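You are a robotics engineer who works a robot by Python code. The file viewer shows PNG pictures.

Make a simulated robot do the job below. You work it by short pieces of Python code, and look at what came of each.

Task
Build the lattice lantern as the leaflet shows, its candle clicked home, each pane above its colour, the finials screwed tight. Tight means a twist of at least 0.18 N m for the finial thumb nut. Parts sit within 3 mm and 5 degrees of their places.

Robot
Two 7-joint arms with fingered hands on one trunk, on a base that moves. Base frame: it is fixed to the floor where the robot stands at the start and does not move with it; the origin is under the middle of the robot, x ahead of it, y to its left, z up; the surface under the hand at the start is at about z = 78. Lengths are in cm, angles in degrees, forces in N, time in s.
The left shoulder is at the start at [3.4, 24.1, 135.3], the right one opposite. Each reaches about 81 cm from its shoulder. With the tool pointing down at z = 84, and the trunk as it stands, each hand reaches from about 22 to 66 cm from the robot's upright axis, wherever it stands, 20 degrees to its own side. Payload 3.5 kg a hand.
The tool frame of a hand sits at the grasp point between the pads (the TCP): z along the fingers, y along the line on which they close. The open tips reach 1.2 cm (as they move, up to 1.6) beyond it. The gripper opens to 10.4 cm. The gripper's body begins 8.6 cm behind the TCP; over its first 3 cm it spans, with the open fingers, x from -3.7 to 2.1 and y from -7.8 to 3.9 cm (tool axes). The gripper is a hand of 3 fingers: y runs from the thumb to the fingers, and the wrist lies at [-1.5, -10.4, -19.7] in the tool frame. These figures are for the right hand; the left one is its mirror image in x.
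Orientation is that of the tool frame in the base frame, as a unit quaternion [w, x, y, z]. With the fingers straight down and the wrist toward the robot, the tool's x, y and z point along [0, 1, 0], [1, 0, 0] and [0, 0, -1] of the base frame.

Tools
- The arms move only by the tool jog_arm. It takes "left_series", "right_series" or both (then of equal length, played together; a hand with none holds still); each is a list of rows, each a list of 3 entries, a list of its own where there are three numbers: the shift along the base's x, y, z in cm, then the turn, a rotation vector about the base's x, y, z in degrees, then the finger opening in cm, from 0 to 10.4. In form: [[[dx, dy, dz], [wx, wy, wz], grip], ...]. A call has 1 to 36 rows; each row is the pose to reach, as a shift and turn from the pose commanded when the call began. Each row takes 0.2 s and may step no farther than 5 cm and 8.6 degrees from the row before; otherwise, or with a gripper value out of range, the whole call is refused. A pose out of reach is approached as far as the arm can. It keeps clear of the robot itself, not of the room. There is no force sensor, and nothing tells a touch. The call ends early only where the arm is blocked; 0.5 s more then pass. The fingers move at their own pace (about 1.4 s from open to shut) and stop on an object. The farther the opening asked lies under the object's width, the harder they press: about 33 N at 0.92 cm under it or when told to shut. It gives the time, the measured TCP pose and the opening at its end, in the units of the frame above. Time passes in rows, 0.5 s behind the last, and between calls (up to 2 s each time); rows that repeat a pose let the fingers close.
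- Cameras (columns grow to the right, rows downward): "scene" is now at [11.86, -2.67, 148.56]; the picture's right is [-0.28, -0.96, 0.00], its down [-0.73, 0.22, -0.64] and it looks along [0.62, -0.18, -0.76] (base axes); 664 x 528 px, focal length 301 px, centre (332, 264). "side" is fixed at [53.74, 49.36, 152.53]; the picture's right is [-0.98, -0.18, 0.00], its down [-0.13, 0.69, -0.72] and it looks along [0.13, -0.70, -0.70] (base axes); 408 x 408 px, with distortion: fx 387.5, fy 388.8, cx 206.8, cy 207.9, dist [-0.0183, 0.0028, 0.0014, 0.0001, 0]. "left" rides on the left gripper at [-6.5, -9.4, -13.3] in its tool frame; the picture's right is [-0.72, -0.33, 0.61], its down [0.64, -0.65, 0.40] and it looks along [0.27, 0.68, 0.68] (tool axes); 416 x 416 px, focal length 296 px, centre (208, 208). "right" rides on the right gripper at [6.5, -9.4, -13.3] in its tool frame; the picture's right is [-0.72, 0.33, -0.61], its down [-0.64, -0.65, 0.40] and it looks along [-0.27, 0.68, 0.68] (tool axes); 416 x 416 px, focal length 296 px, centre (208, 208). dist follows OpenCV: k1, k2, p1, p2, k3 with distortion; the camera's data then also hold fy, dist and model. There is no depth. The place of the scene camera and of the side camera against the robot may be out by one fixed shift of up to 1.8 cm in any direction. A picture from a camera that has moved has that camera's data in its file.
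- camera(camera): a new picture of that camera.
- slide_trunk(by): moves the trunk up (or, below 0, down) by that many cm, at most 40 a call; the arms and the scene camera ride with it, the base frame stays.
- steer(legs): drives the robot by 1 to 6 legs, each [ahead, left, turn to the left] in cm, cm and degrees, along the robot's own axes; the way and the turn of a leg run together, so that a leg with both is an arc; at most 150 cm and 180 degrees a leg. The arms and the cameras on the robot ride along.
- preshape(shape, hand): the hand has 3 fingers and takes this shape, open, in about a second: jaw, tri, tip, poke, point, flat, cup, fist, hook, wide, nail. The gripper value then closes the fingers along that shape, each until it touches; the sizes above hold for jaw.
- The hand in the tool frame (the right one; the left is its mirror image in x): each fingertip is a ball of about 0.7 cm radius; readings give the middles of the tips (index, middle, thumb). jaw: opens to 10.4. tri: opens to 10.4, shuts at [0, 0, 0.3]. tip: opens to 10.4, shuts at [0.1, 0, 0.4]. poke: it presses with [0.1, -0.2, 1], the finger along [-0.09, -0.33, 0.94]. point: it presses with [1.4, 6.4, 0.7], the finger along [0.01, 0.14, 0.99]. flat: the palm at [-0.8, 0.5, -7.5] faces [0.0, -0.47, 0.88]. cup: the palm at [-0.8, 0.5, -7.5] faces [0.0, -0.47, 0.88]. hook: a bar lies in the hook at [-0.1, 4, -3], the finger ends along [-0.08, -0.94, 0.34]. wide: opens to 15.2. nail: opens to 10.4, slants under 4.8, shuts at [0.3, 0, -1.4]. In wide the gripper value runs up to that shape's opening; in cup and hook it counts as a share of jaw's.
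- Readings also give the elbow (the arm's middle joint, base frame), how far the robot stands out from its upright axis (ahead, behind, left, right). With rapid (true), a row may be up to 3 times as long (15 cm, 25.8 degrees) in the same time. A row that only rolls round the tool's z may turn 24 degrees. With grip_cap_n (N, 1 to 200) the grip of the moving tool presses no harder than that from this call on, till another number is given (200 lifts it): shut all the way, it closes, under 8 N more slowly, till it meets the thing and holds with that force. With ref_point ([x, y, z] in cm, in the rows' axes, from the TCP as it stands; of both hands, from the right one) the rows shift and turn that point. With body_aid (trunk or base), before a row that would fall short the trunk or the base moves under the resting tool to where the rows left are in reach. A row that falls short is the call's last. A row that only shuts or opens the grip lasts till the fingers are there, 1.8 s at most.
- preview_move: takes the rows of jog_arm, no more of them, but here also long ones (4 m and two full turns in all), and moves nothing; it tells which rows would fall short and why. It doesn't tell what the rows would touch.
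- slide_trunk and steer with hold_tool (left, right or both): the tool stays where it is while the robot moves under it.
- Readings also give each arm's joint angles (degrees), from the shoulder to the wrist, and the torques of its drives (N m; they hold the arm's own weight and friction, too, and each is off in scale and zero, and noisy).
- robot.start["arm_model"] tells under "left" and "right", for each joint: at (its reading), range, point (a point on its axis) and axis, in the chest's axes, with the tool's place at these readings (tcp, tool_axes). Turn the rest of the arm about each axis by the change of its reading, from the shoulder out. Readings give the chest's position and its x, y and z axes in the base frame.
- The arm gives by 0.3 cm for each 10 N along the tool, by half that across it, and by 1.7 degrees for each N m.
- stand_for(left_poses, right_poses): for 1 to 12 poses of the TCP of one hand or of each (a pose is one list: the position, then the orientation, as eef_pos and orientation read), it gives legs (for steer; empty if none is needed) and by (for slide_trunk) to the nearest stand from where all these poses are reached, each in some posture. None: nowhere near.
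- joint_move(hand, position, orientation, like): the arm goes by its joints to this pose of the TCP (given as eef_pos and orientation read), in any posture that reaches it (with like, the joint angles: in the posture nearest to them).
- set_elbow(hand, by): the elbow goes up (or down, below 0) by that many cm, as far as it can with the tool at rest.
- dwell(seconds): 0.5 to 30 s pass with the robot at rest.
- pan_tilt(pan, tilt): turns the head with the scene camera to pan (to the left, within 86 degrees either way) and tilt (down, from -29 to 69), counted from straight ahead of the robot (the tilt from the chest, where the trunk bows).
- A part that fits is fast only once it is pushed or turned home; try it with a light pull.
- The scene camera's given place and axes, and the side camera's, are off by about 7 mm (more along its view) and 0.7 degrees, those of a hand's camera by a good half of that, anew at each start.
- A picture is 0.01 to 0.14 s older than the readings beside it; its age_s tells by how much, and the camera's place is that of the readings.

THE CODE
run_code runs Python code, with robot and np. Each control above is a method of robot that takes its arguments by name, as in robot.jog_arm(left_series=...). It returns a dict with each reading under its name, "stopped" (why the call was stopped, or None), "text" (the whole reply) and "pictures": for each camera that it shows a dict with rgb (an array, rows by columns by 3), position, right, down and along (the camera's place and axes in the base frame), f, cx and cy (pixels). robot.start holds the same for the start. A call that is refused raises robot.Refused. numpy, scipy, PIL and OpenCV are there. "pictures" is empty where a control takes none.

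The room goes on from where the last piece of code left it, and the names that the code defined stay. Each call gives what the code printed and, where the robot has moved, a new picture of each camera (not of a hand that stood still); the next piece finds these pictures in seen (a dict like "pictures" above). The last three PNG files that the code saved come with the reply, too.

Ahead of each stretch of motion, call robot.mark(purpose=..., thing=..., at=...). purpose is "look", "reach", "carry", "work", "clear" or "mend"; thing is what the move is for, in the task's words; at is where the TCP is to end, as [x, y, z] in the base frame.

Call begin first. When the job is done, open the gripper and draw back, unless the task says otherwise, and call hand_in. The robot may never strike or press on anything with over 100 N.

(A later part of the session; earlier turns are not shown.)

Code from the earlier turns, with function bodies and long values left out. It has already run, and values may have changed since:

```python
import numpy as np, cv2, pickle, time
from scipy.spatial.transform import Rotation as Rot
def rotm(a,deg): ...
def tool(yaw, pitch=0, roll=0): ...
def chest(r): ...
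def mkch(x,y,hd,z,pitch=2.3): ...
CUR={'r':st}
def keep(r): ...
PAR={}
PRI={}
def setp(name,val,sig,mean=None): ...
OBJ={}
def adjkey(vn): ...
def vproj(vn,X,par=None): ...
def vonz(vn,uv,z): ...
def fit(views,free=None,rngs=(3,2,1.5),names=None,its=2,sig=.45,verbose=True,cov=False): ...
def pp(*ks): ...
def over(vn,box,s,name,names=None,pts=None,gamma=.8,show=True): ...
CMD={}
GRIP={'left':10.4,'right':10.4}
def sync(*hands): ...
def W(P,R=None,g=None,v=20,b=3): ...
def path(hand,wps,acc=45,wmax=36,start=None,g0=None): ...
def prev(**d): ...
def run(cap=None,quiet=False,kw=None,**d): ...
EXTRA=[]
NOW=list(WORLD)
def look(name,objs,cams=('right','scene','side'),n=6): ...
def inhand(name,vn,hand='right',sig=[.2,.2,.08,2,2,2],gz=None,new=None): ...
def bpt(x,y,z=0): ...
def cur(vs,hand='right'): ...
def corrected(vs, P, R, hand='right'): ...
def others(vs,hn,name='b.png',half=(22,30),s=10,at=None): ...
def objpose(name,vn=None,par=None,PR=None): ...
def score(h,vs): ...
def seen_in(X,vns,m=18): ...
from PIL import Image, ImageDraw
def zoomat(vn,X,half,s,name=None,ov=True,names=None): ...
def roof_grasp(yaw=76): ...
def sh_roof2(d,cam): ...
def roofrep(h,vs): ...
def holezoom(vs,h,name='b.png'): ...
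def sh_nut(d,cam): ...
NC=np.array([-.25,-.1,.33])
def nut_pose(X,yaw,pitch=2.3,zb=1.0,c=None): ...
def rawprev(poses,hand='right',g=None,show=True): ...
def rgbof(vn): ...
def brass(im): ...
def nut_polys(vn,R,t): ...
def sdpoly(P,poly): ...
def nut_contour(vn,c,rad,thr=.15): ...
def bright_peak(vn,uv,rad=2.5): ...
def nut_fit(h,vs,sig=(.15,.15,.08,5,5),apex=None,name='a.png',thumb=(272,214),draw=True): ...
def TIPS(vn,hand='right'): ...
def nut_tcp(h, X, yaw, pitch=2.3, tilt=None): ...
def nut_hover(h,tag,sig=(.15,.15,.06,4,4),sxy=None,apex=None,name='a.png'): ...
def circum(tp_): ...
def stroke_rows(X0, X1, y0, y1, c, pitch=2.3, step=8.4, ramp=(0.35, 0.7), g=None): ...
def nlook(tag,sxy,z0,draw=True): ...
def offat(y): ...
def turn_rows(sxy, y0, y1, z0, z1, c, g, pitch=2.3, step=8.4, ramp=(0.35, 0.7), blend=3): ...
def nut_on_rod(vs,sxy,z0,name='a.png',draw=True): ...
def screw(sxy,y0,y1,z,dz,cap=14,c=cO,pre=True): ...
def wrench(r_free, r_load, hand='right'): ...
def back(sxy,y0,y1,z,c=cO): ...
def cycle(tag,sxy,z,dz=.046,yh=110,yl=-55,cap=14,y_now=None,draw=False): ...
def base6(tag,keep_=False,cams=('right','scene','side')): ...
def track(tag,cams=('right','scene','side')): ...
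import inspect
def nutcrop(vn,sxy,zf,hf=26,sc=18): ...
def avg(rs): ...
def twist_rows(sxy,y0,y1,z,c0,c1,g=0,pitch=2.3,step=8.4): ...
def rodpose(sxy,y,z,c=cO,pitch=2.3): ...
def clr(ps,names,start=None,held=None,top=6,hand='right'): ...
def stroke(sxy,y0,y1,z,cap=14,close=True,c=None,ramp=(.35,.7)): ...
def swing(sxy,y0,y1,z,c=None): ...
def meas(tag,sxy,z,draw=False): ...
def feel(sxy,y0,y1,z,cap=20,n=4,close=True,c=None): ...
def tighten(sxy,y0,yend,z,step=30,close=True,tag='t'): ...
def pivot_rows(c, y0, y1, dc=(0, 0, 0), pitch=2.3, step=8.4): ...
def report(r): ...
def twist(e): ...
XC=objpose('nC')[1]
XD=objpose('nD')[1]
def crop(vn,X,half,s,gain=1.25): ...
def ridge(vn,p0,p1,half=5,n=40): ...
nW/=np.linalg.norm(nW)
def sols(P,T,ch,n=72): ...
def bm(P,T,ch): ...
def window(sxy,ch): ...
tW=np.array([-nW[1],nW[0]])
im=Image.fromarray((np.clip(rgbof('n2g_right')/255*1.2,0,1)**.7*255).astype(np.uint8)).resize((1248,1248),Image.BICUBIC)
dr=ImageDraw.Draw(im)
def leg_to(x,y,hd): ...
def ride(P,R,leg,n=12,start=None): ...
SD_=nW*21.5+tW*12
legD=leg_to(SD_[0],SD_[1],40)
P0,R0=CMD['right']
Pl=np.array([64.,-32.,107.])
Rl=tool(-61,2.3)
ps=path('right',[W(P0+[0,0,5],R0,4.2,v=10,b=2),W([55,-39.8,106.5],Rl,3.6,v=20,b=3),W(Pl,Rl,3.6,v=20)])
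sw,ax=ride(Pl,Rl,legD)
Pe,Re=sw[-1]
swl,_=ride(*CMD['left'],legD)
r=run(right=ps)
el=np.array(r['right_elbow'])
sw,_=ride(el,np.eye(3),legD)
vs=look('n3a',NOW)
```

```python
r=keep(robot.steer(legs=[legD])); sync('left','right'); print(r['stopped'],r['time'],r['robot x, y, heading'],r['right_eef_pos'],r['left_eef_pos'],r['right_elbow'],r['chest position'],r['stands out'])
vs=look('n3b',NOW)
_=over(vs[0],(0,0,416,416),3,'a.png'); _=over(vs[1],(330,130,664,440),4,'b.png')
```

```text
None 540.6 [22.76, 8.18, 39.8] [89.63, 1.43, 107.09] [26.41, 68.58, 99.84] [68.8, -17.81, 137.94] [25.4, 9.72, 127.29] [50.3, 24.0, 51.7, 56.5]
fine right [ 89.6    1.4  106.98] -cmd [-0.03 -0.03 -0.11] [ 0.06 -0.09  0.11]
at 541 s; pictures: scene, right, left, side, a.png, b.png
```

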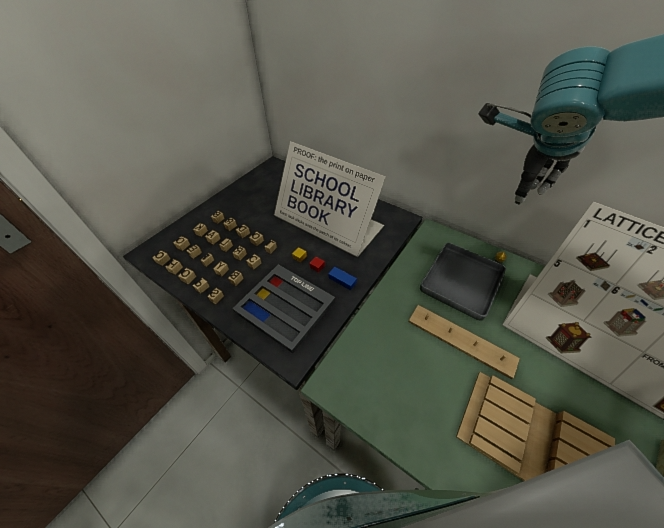

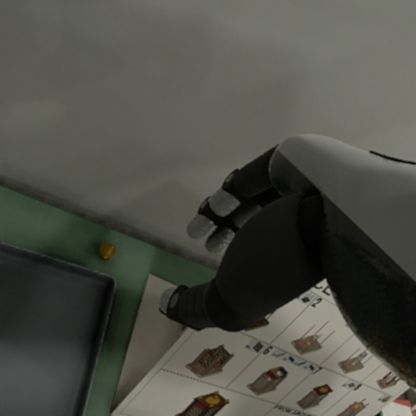

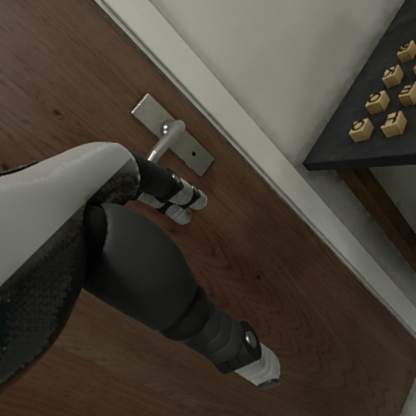

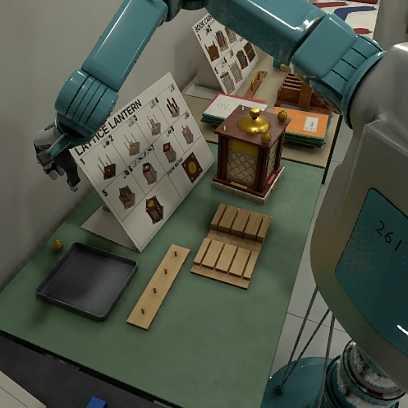

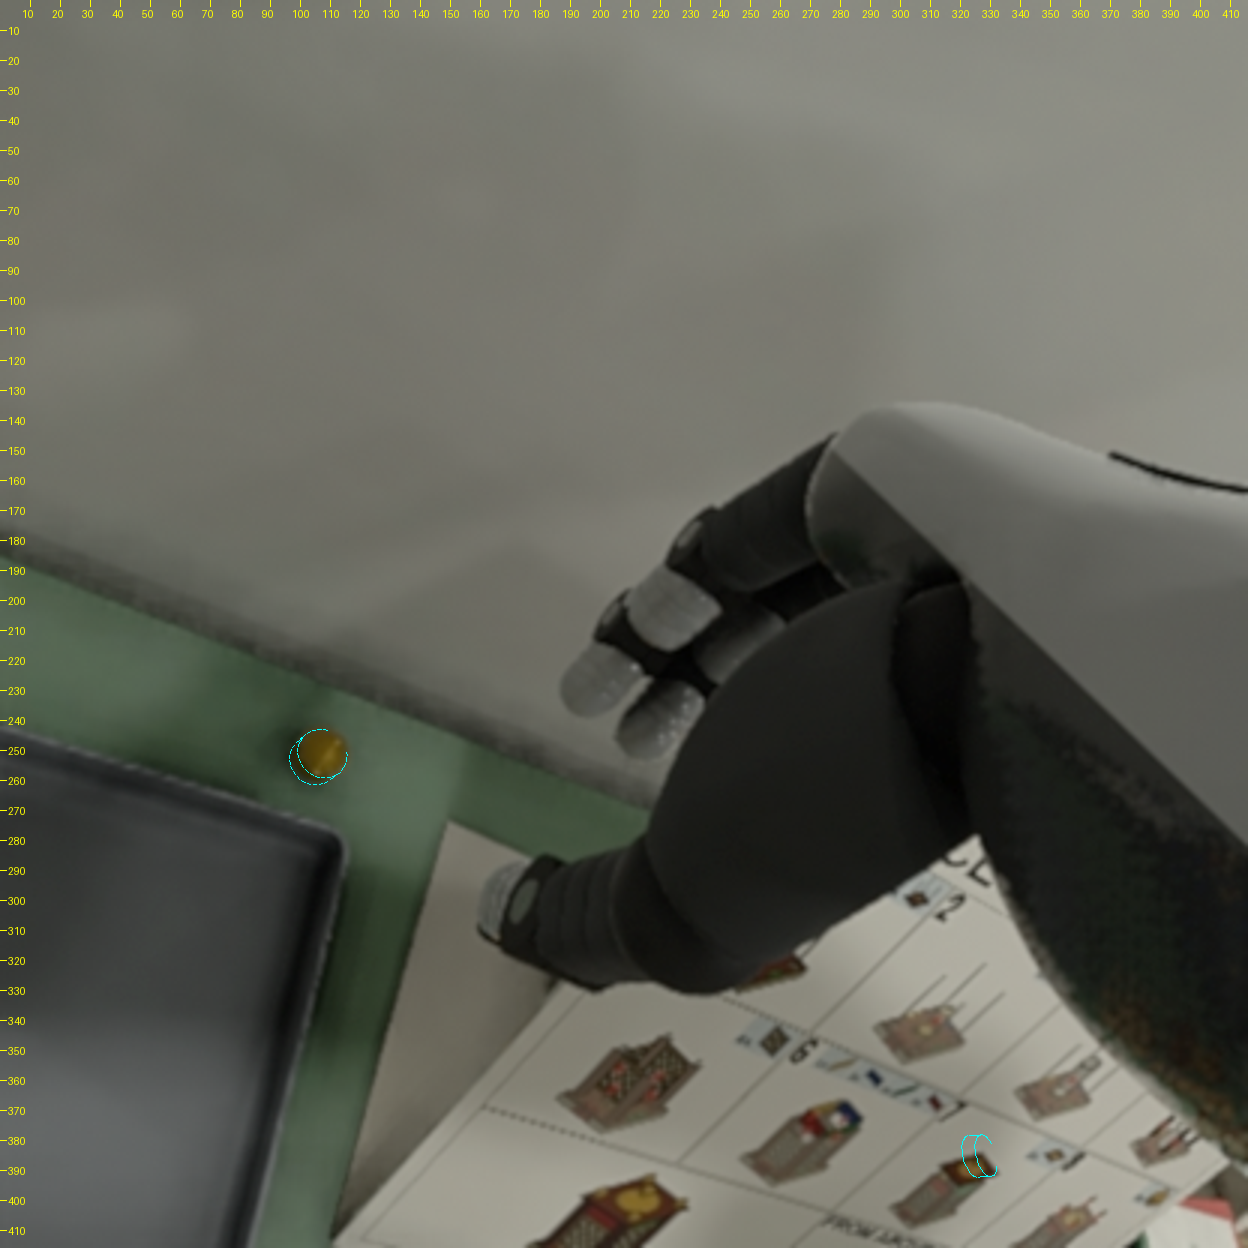

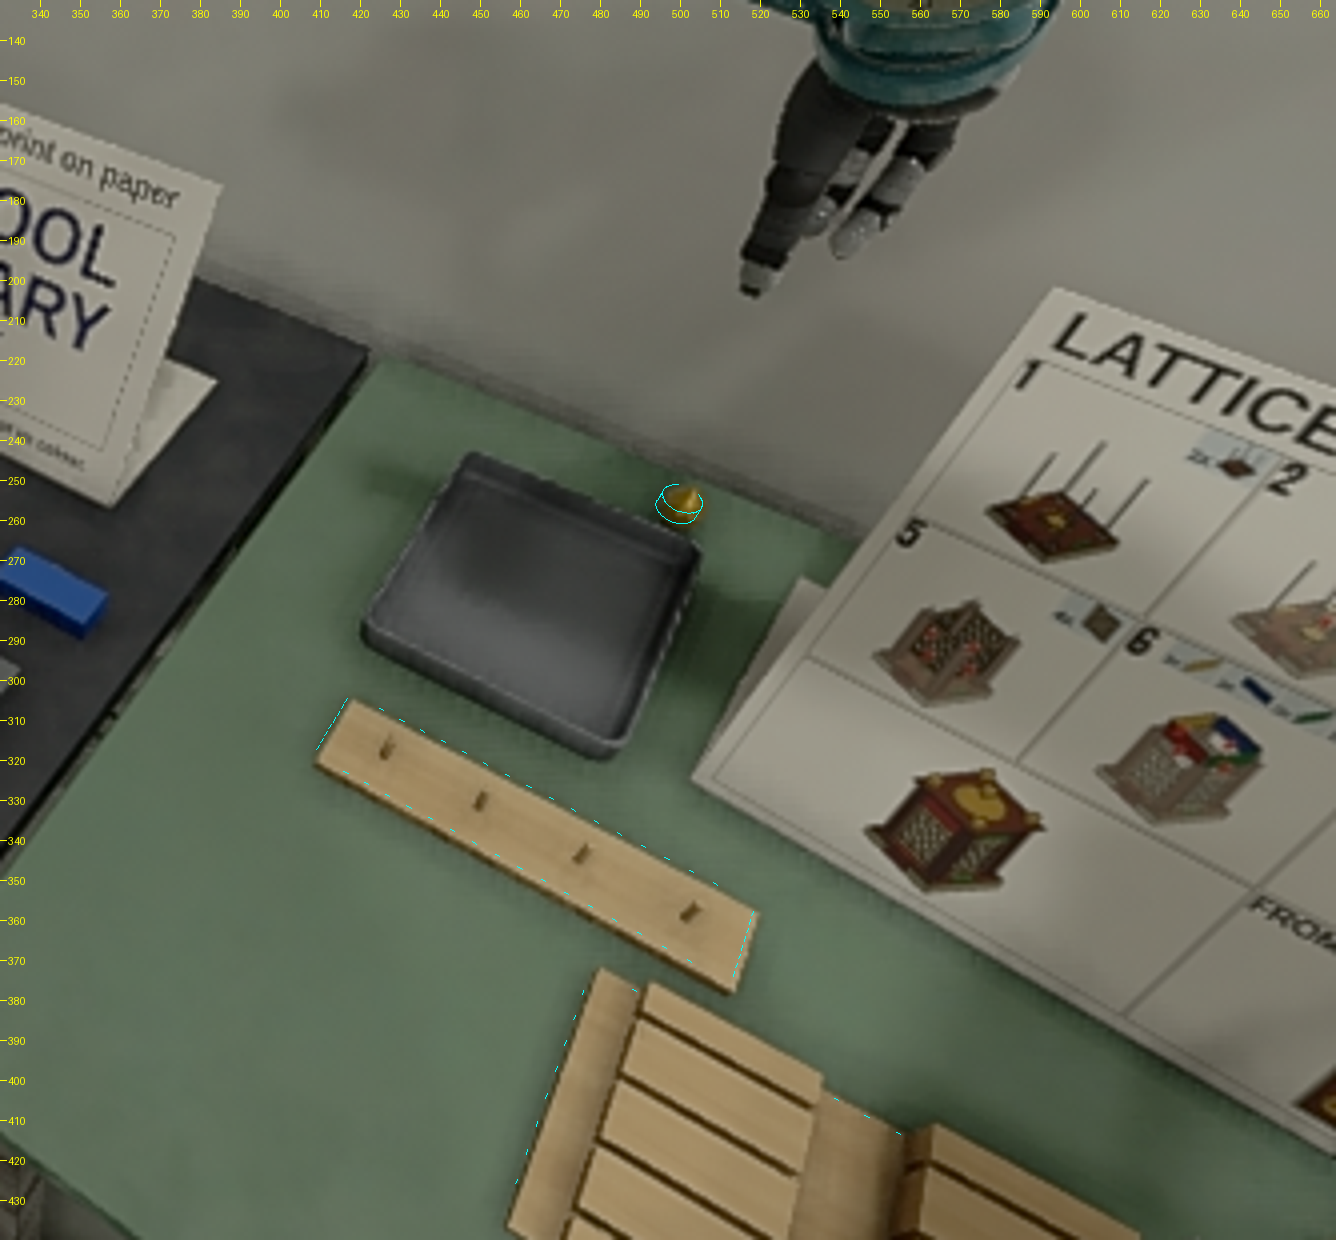

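```python
im=Image.fromarray((np.clip(rgbof('n3b_side')/255*1.1,0,1)**.7*255).astype(np.uint8)).crop((248,120,408,408)).resize((160*5,288*5),Image.BICUBIC); dr=ImageDraw.Draw(im)
tc=np.array(CUR['r']['chest position'])[:2]@tW; print('axis n.p',np.array(CUR['r']['robot x, y, heading'][:2])@nW,'t',tc)
f=lambda P:[tuple(q) for q in (np.atleast_2d(vproj('n3b_side',np.array(P)))-[248,120])*5]
for npp in (31,35,39,43.2):
    dr.line(f([np.r_[nW*npp+tW*tc,zz] for zz in (60,120)]),fill=(255,0,0) if npp>43 else (255,255,0))
    dr.text(f([np.r_[nW*npp+tW*tc,62]])[0],str(npp),fill=(255,255,255))
for zz in range(70,121,5):
    dr.line(f([np.r_[nW*npp+tW*tc,zz] for npp in (25,45)]),fill=(0,255,255)); dr.text(f([np.r_[nW*46+tW*tc,zz]])[0],str(zz),fill=(255,255,255))
im.save('a.png')
for p in ((20,187),(60,203),(150,245)):
    X=vonz('n3b_right',p,77.97); print(X,X[:2]@nW)
print(XD[:2]@nW)
```

```text
axis n.p 20.916580486376272 t 14.131845514602208
[109.36   8.71  77.97] 106.00564010825451
[108.35   3.25  77.97] 105.99212355030112
[104.38 -12.01  77.97] 104.83323972594651
100.35442817610796
at 541 s; pictures: a.png
```

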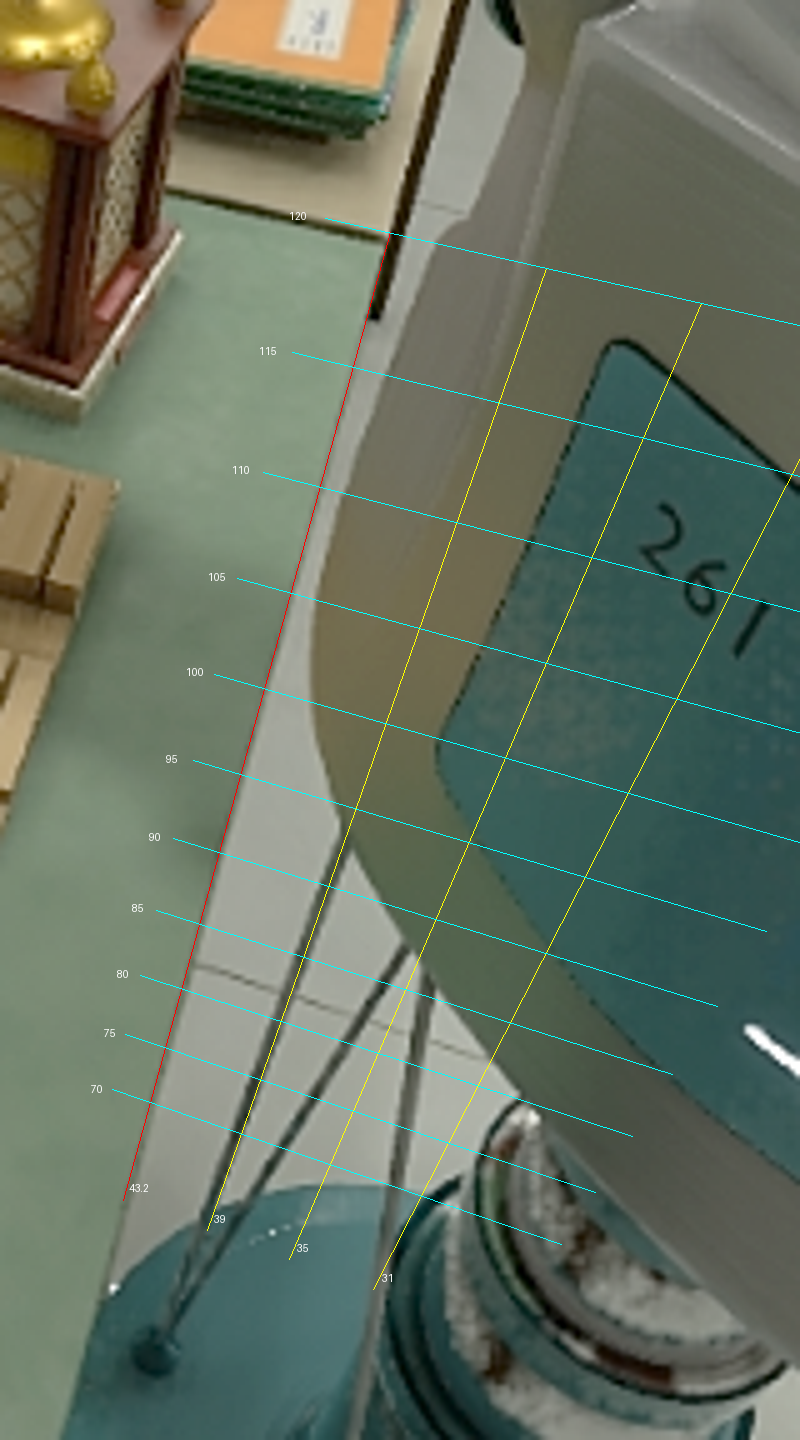

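```python
g=rgbof('n3b_right').astype(float); gr=g[...,1]-(g[...,0]+g[...,2])/2
for u in (5,30,60,90,125,150,180,205):
    col=gr[170:290,u-1:u+2].mean(1); th=(col[:8].mean()+np.percentile(col,85))/2; i=np.argmax(col>th); v=170+i-1+(th-col[i-1])/(col[i]-col[i-1])+.5
    X=vonz('n3b_right',(u+.5,v),77.97); print(u,round(v,1),X.round(2),'%.2f'%(X[:2]@nW))
for p in ((0,243),(112,274),(115.5,284),(84,410)):
    X=vonz('n3b_right',p,79.7); print('tray rim',X.round(2),'%.2f %.2f'%(X[:2]@nW,X[:2]@tW))
setp('nD',PAR['nD'].copy(),[.3,.3,1e-4,1e-4,1e-4,1e-4]); fit([vs[0],vs[2]],free=lambda k:k=='nD',rngs=(2.5,1.5,1.2),names=['nD']); pp('nD'); XD=objpose('nD')[1]; print(XD[:2]@nW,XD[:2]@tW)
for i,e in enumerate(EXTRA):
    if e[0]=='wall': EXTRA[i]=(e[0],e[1],e[2],('b',[115.1,0,150],[10,200,150]))
x0,y0,h0=CUR['r']['robot x, y, heading']; c_,C_=chest(CUR['r'])
for yaw,pit,rol in ((-45,3,0),(-50,3,0),(-55,3,0),(-50,5,0),(-50,3,3),(-50,3,-3),(-55,4,-3),(-55,4,3)):
    Rg=tool(yaw,pit,rol); Pg=XD+[0,0,1]-Rg@NC; print(yaw,pit,rol,'z axis',Rg[:,2].round(2),[round(bm(Pg,Rg,(c_-[0,0,dz],C_))) for dz in (11,13,15)],end=' '); clr([(Pg,Rg,3.5)],['base'],start=(Pg+[0,0,3],Rg,3.5),top=4)
```

```text
5 187.3 [108.75  10.33  77.97] 105.11
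30 197.5 [108.09   7.16  77.97] 105.04
60 209.0 [107.36   3.04  77.97] 105.06
90 221.1 [106.46  -1.5   77.97] 104.99
125 234.7 [105.36  -7.41  77.97] 104.98
150 244.5 [104.49 -12.11  77.97] 104.97
180 256.5 [103.27 -18.36  77.97] 104.89
205 264.7 [102.51 -24.2   77.97] 105.19
tray rim [99.97  9.37 79.7 ] 96.65 27.21
tray rim [97.82 -4.82 79.7 ] 97.09 12.86
tray rim [96.41 -5.44 79.7 ] 95.82 12.00
tray rim [81.65 -2.57 79.7 ] 80.78 12.16
{'n3b_right': (39, 0.41), 'n3b_side': (40, 0.36)}
nD [101.369, -3.999, 0.0, 0.0, 0.0, 0.0] +- [0.06, 0.05, 0.0, 0.0, 0.0, 0.0]
100.43409829383857 14.30653998047669
-45 3 0 z axis [ 0.04 -0.04 -1.  ] [33, 36, 39] clear: [('wall', (-0.53, 'fing', 1)), ('table', (-0.17, 'thumb', 1)), ('tray', (1.46, 'thumb', 1)), ('leaflet', (6.6, 'wrist', 1))]
-50 3 0 z axis [ 0.03 -0.04 -1.  ] [29, 32, 35] clear: [('wall', (-0.38, 'fing', 1)), ('table', (-0.17, 'thumb', 1)), ('tray', (1.62, 'thumb', 1)), ('leaflet', (7.55, 'wrist', 1))]
-55 3 0 z axis [ 0.03 -0.04 -1.  ] [24, 28, 31] clear: [('wall', (-0.19, 'fing', 1)), ('table', (-0.17, 'thumb', 1)), ('tray', (1.79, 'thumb', 1)), ('leaflet', (8.48, 'wrist', 1))]
-50 5 0 z axis [ 0.06 -0.07 -1.  ] [30, 33, 36] clear: [('wall', (-0.26, 'fing', 1)), ('table', (-0.25, 'thumb', 1)), ('tray', (1.58, 'thumb', 1)), ('leaflet', (7.99, 'wrist', 1))]
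-50 3 3 z axis [ 0.07 -0.01 -1.  ] [33, 37, 39] clear: [('wall', (-0.24, 'fing', 1)), ('table', (-0.15, 'thumb', 1)), ('tray', (1.58, 'thumb', 1)), ('leaflet', (6.82, 'wrist', 1))]
-50 3 -3 z axis [-0.01 -0.07 -1.  ] [23, 27, 30] clear: [('wall', (-0.51, 'fing', 1)), ('table', (-0.18, 'thumb', 1)), ('tray', (1.66, 'thumb', 1)), ('leaflet', (8.32, 'wrist', 1))]
-55 4 -3 z axis [-0.   -0.09 -1.  ] [17, 22, 26] clear: [('wall', (-0.28, 'fing', 1)), ('table', (-0.22, 'thumb', 1)), ('tray', (1.81, 'thumb', 1)), ('leaflet', (9.44, 'wrist', 1))]
-55 4 3 z axis [ 0.08 -0.03 -1.  ] [30, 33, 36] clear: [('table', (-0.2, 'thumb', 1)), ('wall', (0.01, 'fing', 1)), ('tray', (1.72, 'thumb', 1)), ('leaflet', (8.03, 'wrist', 1))]
at 541 s; pictures: none, as the robot has not moved
```

```python
r=keep(robot.slide_trunk(by=-13)); sync('left','right'); print(r['stopped'],r['right_eef_pos'],r['right_elbow'],r['chest position'],r['left_eef_pos'])
Rg=tool(-62,3,3); Pg=XD+[0,0,1]-Rg@NC; P0,R0=CMD['right']; nb=np.r_[-nW,0]
ps=path('right',[W(Pg+nb*2.5+[0,0,6.5],Rg,3.6,v=16,b=2),W(Pg+nb*.4+[0,0,3.3],Rg,3.6,v=8)]); dd=clr(ps,NOW); t=prev(right=ps+[(Pg,Rg,3.6)])
print(bm(Pg,Rg,chest(r))); clr([(Pg,Rg,3.6)],['base'],start=(Pg+[0,0,3],Rg,3.6),top=4)
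```

```text
None [89.53, 1.53, 94.16] [70.29, -18.42, 124.75] [28.26, 12.05, 114.42] [26.43, 68.69, 86.78]
clear: [('wall', (0.67, 'fing', 8)), ('nD', (1.82, 'fing', 8)), ('tray', (2.63, 'thumb', 8)), ('table', (3.14, 'thumb', 8)), ('leaflet', (4.79, 'palm', 4)), ('pboard', (17.77, 'thumb', 1))]
9 rows: every row is in reach
right fingertips at the last pose, as now bent (base frame): [[103.4, -5.8, 78.9], [101.9, -6.6, 78.8], [100.4, -1.6, 78.7]]
36.061773936035664
clear: [('table', (-0.16, 'thumb', 1)), ('wall', (0.27, 'fing', 1)), ('tray', (1.97, 'thumb', 1)), ('leaflet', (8.94, 'flange', 1))]
at 543 s; pictures: scene, right, left, side
```

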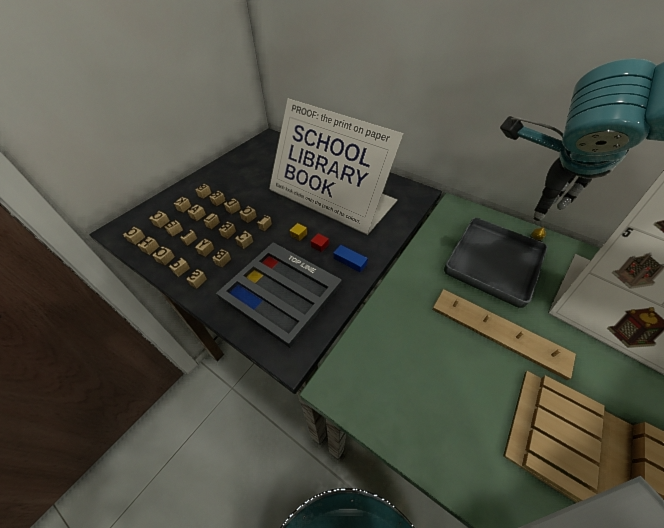

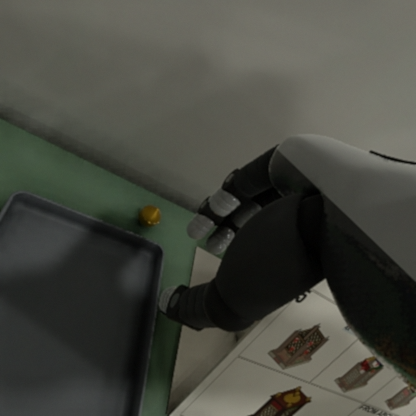

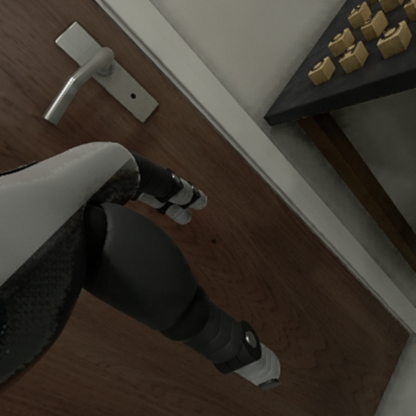

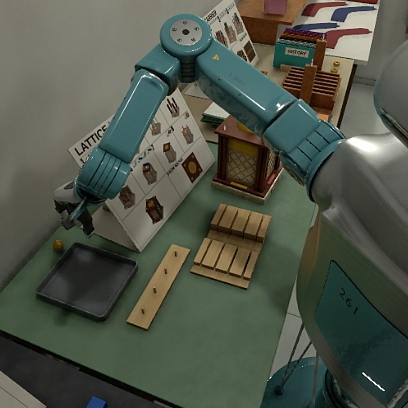

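```python
r=run(right=ps)
vs=look('n3c',NOW); setp('nD',PAR['nD'].copy(),[.3,.3,1e-4,1e-4,1e-4,1e-4]); fit([vs[0]],free=lambda k:k=='nD',rngs=(5,3,1.5,1.2),names=['nD']); pp('nD')
Pt,Rt=cur(vs); print('true-cmd',Pt-CMD['right'][0],'band in tool',Rt.T@(objpose('nD')[1]+[0,0,1]-Pt))
_=over(vs[0],(60,130,330,400),4,'a.png',gamma=.6); crop(vs[2],XD+[0,0,8],45,10).save('b.png')
```

```text
t=544.8 stopped=None 
 right P=[101.11  -3.89  82.49] yaw=-61.81 zaxis=[0.069, -0.02, -0.997] w=3.53 tips=[[0.58, 2.47, 0.34], [-1.08, 2.49, 0.42], [0.06, -2.59, 0.21]]
  q=[-63.1, 131.0, 29.2, 69.0, 80.5, -67.5, 127.7] tau=[11.52, 3.92, 3.49, -2.03, -0.57, -0.21, -0.21] elbow=[75.17, -8.47, 117.44]
 robot=[22.79, 8.18, 39.8] chest=[28.29, 12.07, 114.41]
  err right [-0.11  0.   -0.14] [0.09 0.11 0.19]
fine right [101.25  -3.88  82.44] -cmd [ 0.03  0.01 -0.18] [0.01 0.12 0.11]
{'n3c_right': (21, 0.31)}
nD [101.203, -3.961, 0.0, 0.0, 0.0, 0.0] +- [0.05, 0.03, 0.0, 0.0, 0.0, 0.0]
true-cmd [-0.04  0.   -0.16] band in tool [-0.19 -0.1   3.48]
at 545 s; pictures: scene, right, side, a.png, b.png
```

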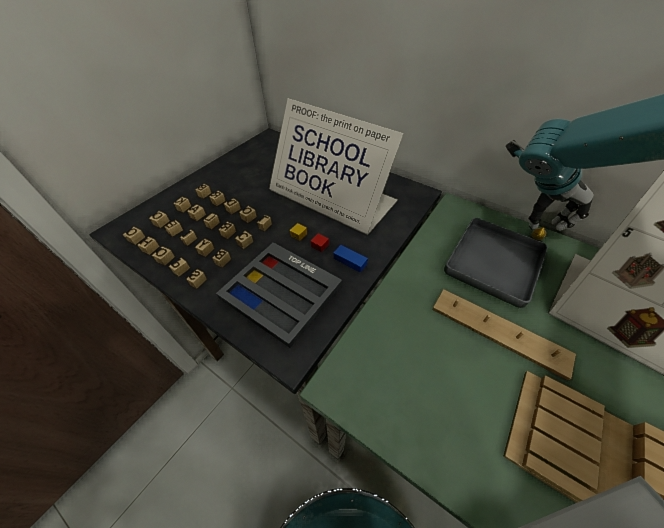

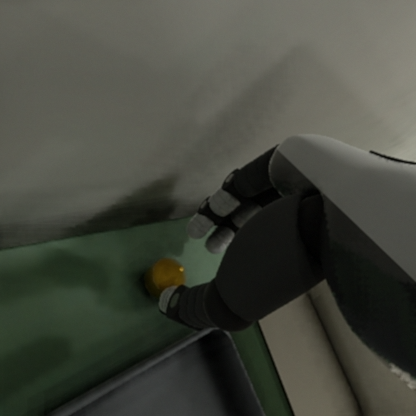

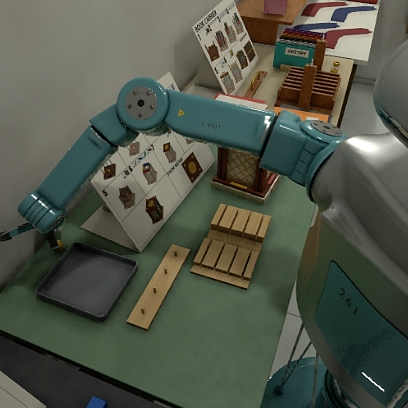

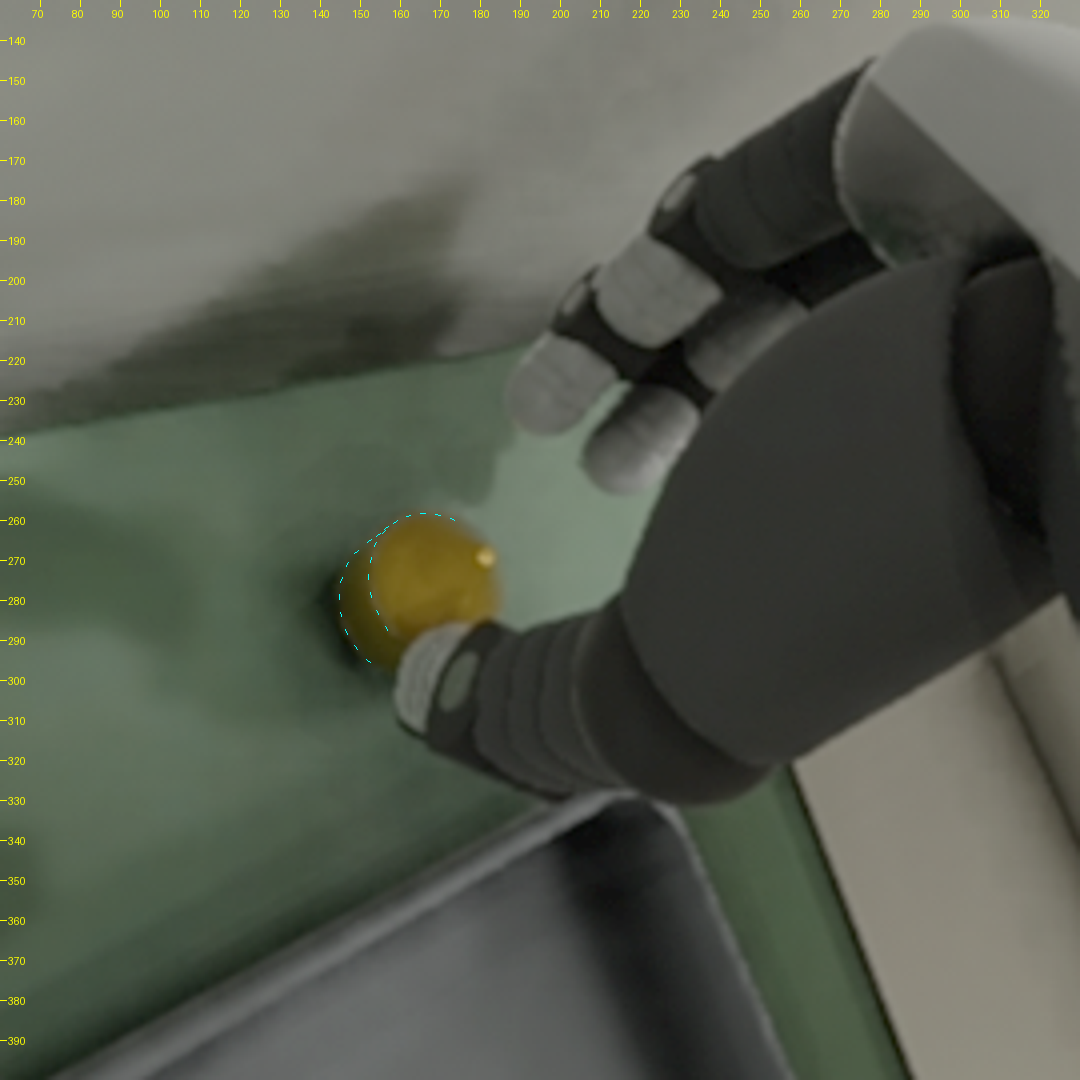

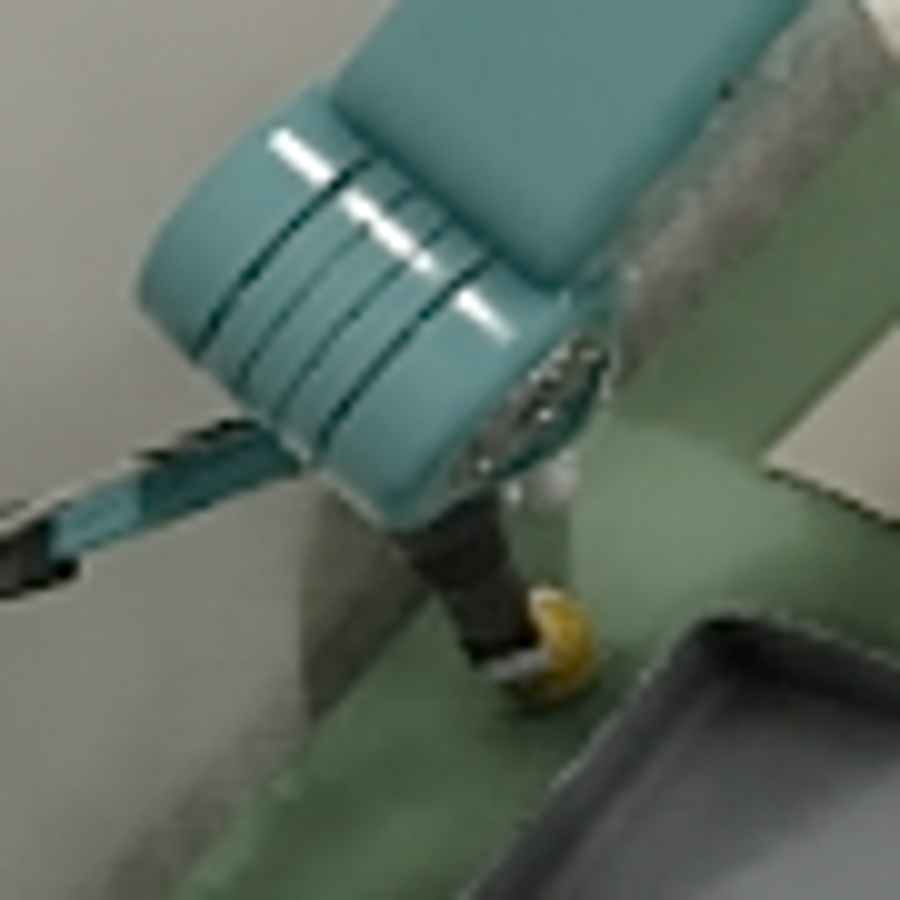

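```python
XD=objpose('nD')[1]; Pg=XD+[0,0,1]-Rg@np.array([-.2,-.1,.40]); Pc,Rc=corrected(vs,Pg,Rg); print(Pc-CMD['right'][0])
ps=path('right',[W(Pc,Rg,3.6,v=6)]); t=prev(right=ps)
if 'every row' in t['text'] if isinstance(t,dict) else True:
    r=run(right=ps)
    v0=look('n3d',NOW); setp('nD',PAR['nD'].copy(),[.2,.2,1e-4,1e-4,1e-4,1e-4]); fit([v0[0]],free=lambda k:k=='nD',rngs=(4,2.5,1.5,1.2),names=['nD']); Pt,Rt=cur(v0); cb=Rt.T@(objpose('nD')[1]+[0,0,1]-Pt); print('true-cmd',Pt-CMD['right'][0],'band in tool',cb)
    if abs(cb[0]+.2)<.2 and abs(cb[1]+.1)<.3 and .2<cb[2]<.55:
        P0,R0=CMD['right']; r=run(right=[(P0,R0,0),(P0,R0,0),(P0,R0,0)],cap=12); print(circum(r['right_fingertips']))
        NOW.remove('nD'); vs=look('n3e',NOW); h=inhand('nD',vs[0],sig=[.3,.3,.1,1e-3,4,4]); R_,t_=nut_fit(h,vs[:1],sig=(.15,.15,.05,3,3)); print(t_,np.degrees(R_[:2,2]))
    else: _=over(v0[0],(130,200,260,330),8,'a.png')
```

```text
[ 0.22 -0.06 -3.07]
8 rows: every row is in reach
right fingertips at the last pose, as now bent (base frame): [[103.2, -5.8, 79.1], [101.7, -6.6, 79.1], [100.3, -1.6, 78.9]]
t=546.9 stopped=None 
 right P=[101.52  -3.98  79.4 ] yaw=-61.81 zaxis=[0.069, -0.02, -0.997] w=3.53 tips=[[0.58, 2.47, 0.34], [-1.08, 2.49, 0.42], [0.06, -2.59, 0.21]]
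  q=[-67.6, 135.4, 24.1, 64.4, 85.7, -61.0, 128.7] tau=[12.95, 2.33, 2.57, -2.01, -0.72, -0.37, -0.07] elbow=[75.34, -6.33, 116.22]
 robot=[22.79, 8.18, 39.8] chest=[28.28, 12.06, 114.48]
  err right [ 0.08 -0.03 -0.15] [0.09 0.11 0.19]
fine right [101.52  -4.02  79.5 ] -cmd [ 0.08 -0.07 -0.05] [-0.02  0.15  0.03]
{'n3d_right': (19, 0.23)}
true-cmd [ 0.08 -0.05 -0.1 ] band in tool [-0.21 -0.12  0.46]
t=548.4 stopped=None 
 right P=[101.52  -3.98  79.39] yaw=-61.92 zaxis=[0.069, -0.022, -0.997] w=1.71 tips=[[0.71, 1.54, 0.39], [-1.11, 1.6, 0.39], [-0.06, -1.63, 0.28]]
  q=[-67.6, 135.4, 24.2, 64.4, 85.6, -61.0, 128.8] tau=[12.41, 2.86, 2.23, -2.36, -0.62, -0.33, -0.13] elbow=[75.34, -6.33, 116.22]
 robot=[22.79, 8.18, 39.8] chest=[28.29, 12.06, 114.47]
  err right [ 0.08 -0.03 -0.16] [-0.02  0.08  0.08]
(array([-0.25,  0.09]), np.float64(1.7346290410016667))
fine right [101.53  -4.02  79.48] -cmd [ 0.09 -0.07 -0.07] [-0.03  0.15  0.03]
nDh [ 0.16 -0.3  -0.28 61.94  2.95  5.1 ] +- [0.04 0.02 0.05 0.85 0.67] n [84] apex res [-0.4 -1.9]
[101.33  -4.25  78.01] [ 1.2  -1.67]
at 548 s; pictures: scene, right, side, a.png
```

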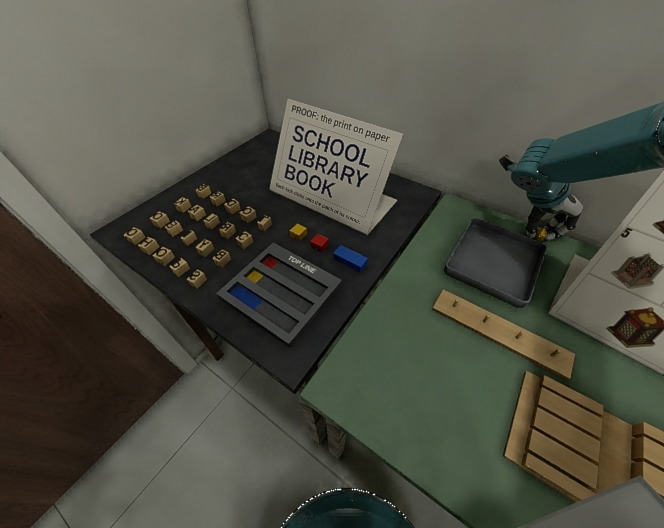

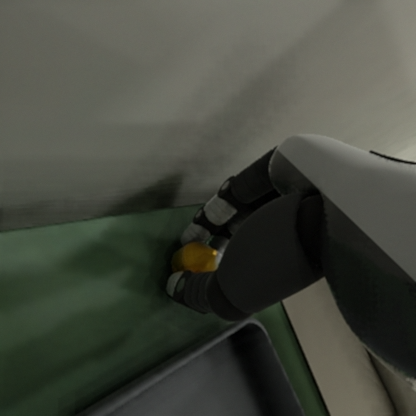

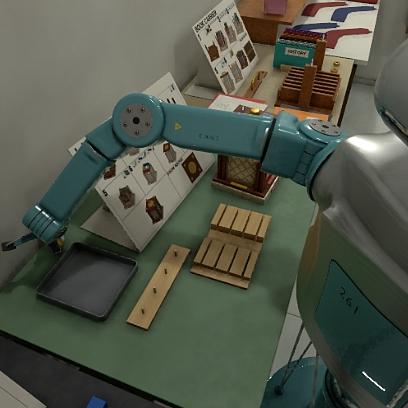

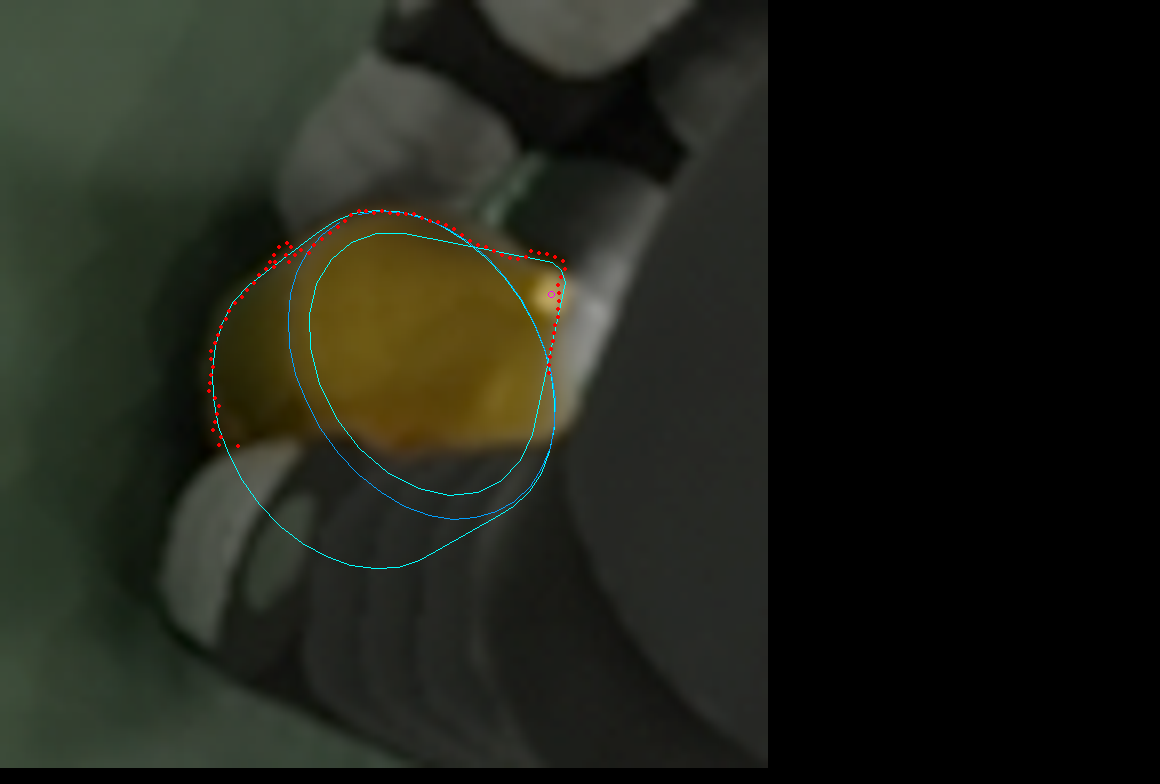

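```python
c_,C_=chest(CUR['r']); x0,y0,h0=CUR['r']['robot x, y, heading']; print('bow',np.degrees(np.arcsin(-C_[2,0])),np.linalg.norm(c_[:2]-[x0,y0]))
bow0=np.degrees(np.arcsin(-C_[2,0]))
def mk2(x,y,hd,cz):
    off=np.interp(cz,[114.4,127.3],[6.75,2.9]); b=np.interp(cz,[114.4,127.3],[bow0,4.5]); Rz_=rotm([0,0,1],hd); return np.array([x,y,0])+Rz_@np.array([off,0,cz]),Rz_@rotm([0,1,0],b)
def emu(poses,ch):
    c1,C1=ch; c0,C0=chest(CUR['r']); T=C0@C1.T; return [(c0+T@(P-c1),T@R) for P,R in poses]
def first(t): return t.split('\n')[0][:150]
BL,BR=(1,1),(1,-1)
def test_window(ch,sxy,yh,yl,pre):
    ys=[yh,(yh+yl)/2,yl,(yh+yl)/2,yh]
    return first(rawprev(pre+emu([rodpose(sxy,y,16.2) for y in ys],ch),show=False))
pre=[(np.array([92.,0,92]),tool(-50,3)),(np.array([78.,8,100]),tool(40,3))]
for S2 in ((14.7,-13.9,16,121),(14.7,-13.9,16,127),(13.5,-20.8,16,121),(12,-14,20,121),(16,-8,14,121)):
    ch=mk2(*S2); print(S2,'C',[round(bm(*nut_pose(XC,y),ch)) for y in (10,30,50)])
    for nm,sxy in (('BL',BL),('BR',BR)):
        for yh,yl in ((110,-55),(125,-45)):
            print('   ',nm,yh,yl,test_window(ch,sxy,yh,yl,pre))
```

```text
bow 10.45714276221904 6.730854329132373
(14.7, -13.9, 16, 121) C [46, 32, 4]
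    BL 110 -55 right hand would fall short: row 3, 4, 7 (row 3: joint 2, 7 at its end (1 is at the shoulder); short by 5.4 cm and 145.0 degrees; another posture of t
    BL 125 -45 right hand would fall short: row 3, 4, 7 (row 3: joint 2, 7 at its end (1 is at the shoulder); short by 5.1 cm and 130.0 degrees; another posture of t
    BR 110 -55 right hand would fall short: row 3, 4, 7 (row 3: joint 2, 7 at its end (1 is at the shoulder); short by 7.3 cm and 135.0 degrees; another posture of t
    BR 125 -45 right hand would fall short: row 3, 4, 7 (row 3: joint 2, 7 at its end (1 is at the shoulder); short by 6.7 cm and 117.0 degrees; another posture of t
(14.7, -13.9, 16, 127) C [25, -4, -99]
    BL 110 -55 right hand would fall short: row 3, 4, 7 (row 3: joint 2, 7 at its end (1 is at the shoulder); short by 10.3 cm and 154.0 degrees; another posture of 
    BL 125 -45 right hand would fall short: row 3, 4, 7 (row 3: joint 2, 7 at its end (1 is at the shoulder); short by 9.7 cm and 137.0 degrees; another posture of t
    BR 110 -55 right hand would fall short: row 3, 4, 7 (row 3: joint 4 at its end (1 is at the shoulder); short by 18.1 cm and 238.0 degrees; another posture of the
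    BR 125 -45 right hand would fall short: row 3, 4, 7 (row 3: joint 4 at its end (1 is at the shoulder); short by 18.1 cm and 223.0 degrees; another posture of the
(13.5, -20.8, 16, 121) C [52, 41, 23]
    BL 110 -55 right hand would fall short: row 3, 4, 7 (row 3: joint 2, 7 at its end (1 is at the shoulder); short by 7.2 cm and 152.0 degrees; another posture of t
    BL 125 -45 right hand would fall short: row 3, 4, 7 (row 3: joint 2, 7 at its end (1 is at the shoulder); short by 6.9 cm and 135.0 degrees; another posture of t
    BR 110 -55 right hand would fall short: row 3, 4, 7 (row 3: joint 2, 7 at its end (1 is at the shoulder); short by 5.6 cm and 143.0 degrees; another posture of t
    BR 125 -45 right hand would fall short: row 3, 4, 7 (row 3: joint 2, 7 at its end (1 is at the shoulder); short by 5.4 cm and 126.0 degrees; another posture of t
(12, -14, 20, 121) C [40, 23, -99]
    BL 110 -55 right hand would fall short: row 3, 4, 7 (row 3: joint 2, 7 at its end (1 is at the shoulder); short by 5.5 cm and 144.0 degrees; another posture of t
    BL 125 -45 right hand would fall short: row 3, 4, 7 (row 3: joint 2, 7 at its end (1 is at the shoulder); short by 5.2 cm and 128.0 degrees; another posture of t
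    BR 110 -55 right hand would fall short: row 3, 4, 7 (row 3: joint 2, 7 at its end (1 is at the shoulder); short by 8.2 cm and 133.0 degrees; another posture of t
    BR 125 -45 right hand would fall short: row 3, 4, 7 (row 3: joint 2, 7 at its end (1 is at the shoulder); short by 7.5 cm and 113.0 degrees; another posture of t
(16, -8, 14, 121) C [36, 16, -99]
    BL 110 -55 right hand would fall short: row 3, 4, 7 (row 3: joint 2, 7 at its end (1 is at the shoulder); short by 5.5 cm and 138.0 degrees; another posture of t
    BL 125 -45 right hand would fall short: row 3, 4, 7 (row 3: joint 2, 7 at its end (1 is at the shoulder); short by 5.1 cm and 122.0 degrees; another posture of t
    BR 110 -55 right hand would fall short: row 3, 4, 7 (row 3: joint 2, 7 at its end (1 is at the shoulder); short by 8.2 cm and 122.0 degrees; another posture of t
    BR 125 -45 right hand would fall short: row 3, 4, 7 (row 3: joint 2, 7 at its end (1 is at the shoulder); short by 7.3 cm and 103.0 degrees; another posture of t
at 548 s; pictures: scene, side
```

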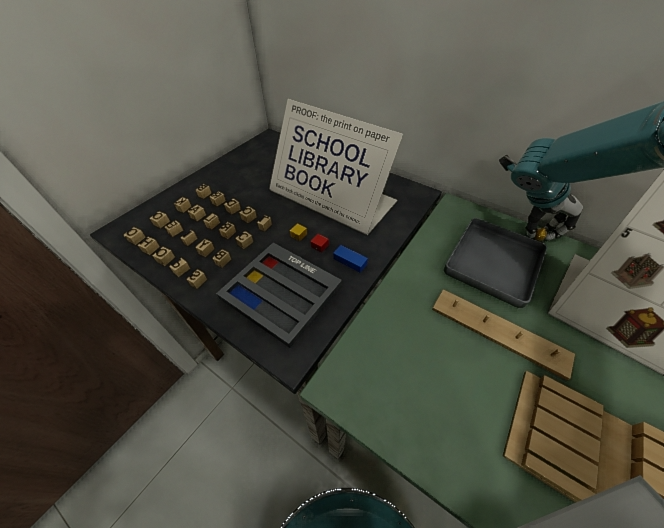

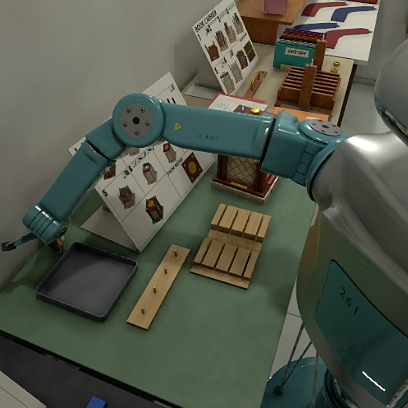

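```python
def rawprev2(poses,g=None,hand='right'):
    P0,R0=CMD[hand]; rw=[]; last=np.zeros(3)
    for P,R in poses:
        w=np.degrees(Rot.from_matrix(R@R0.T).as_rotvec()); a_=np.linalg.norm(w)
        if a_>1e-6:
            w2=w/a_*(a_-360)
            if np.linalg.norm(w2-last)<np.linalg.norm(w-last): w=w2
        last=w; rw.append([list(map(float,P-P0)),list(map(float,w)),GRIP[hand] if g is None else g])
    return robot.preview_move(**{hand+'_series':rw})['text']
def test_window(ch,sxy,yh,yl,pre):
    ys=[yh,(yh+yl)/2,yl,(yh+yl)/2,yh]
    return first(rawprev2(pre+emu([rodpose(sxy,y,16.2) for y in ys],ch)))
pre=[(np.array([92.,0,92]),tool(-50,3)),(np.array([78.,8,97]),tool(40,3))]
for S2 in ((14.7,-13.9,16,121),(14.7,-13.9,16,127),(13.5,-20.8,16,121),(12,-14,20,121),(16,-8,14,121)):
    ch=mk2(*S2); print(S2,'C',[round(bm(*nut_pose(XC,y),ch)) for y in (10,30,50)])
    for nm,sxy in (('BL',BL),('BR',BR)):
        for yh,yl in ((110,-55),(125,-45)):
            try: print('   ',nm,yh,yl,test_window(ch,sxy,yh,yl,pre))
            except robot.Refused as e: print('   refused',str(e)[:150])
```

```text
(14.7, -13.9, 16, 121) C [46, 32, 4]
    BL 110 -55 every row is in reach
    BL 125 -45 every row is in reach
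    BR 110 -55 every row is in reach
    BR 125 -45 every row is in reach
(14.7, -13.9, 16, 127) C [25, -4, -99]
    BL 110 -55 every row is in reach
    BL 125 -45 every row is in reach
    BR 110 -55 every row is in reach
    BR 125 -45 every row is in reach
(13.5, -20.8, 16, 121) C [52, 41, 23]
    BL 110 -55 every row is in reach
    BL 125 -45 every row is in reach
    BR 110 -55 every row is in reach
    BR 125 -45 every row is in reach
(12, -14, 20, 121) C [40, 23, -99]
    BL 110 -55 every row is in reach
    BL 125 -45 every row is in reach
    BR 110 -55 every row is in reach
    BR 125 -45 every row is in reach
(16, -8, 14, 121) C [36, 16, -99]
    BL 110 -55 every row is in reach
    BL 125 -45 every row is in reach
    BR 110 -55 every row is in reach
    BR 125 -45 every row is in reach
at 548 s; pictures: scene, side
```

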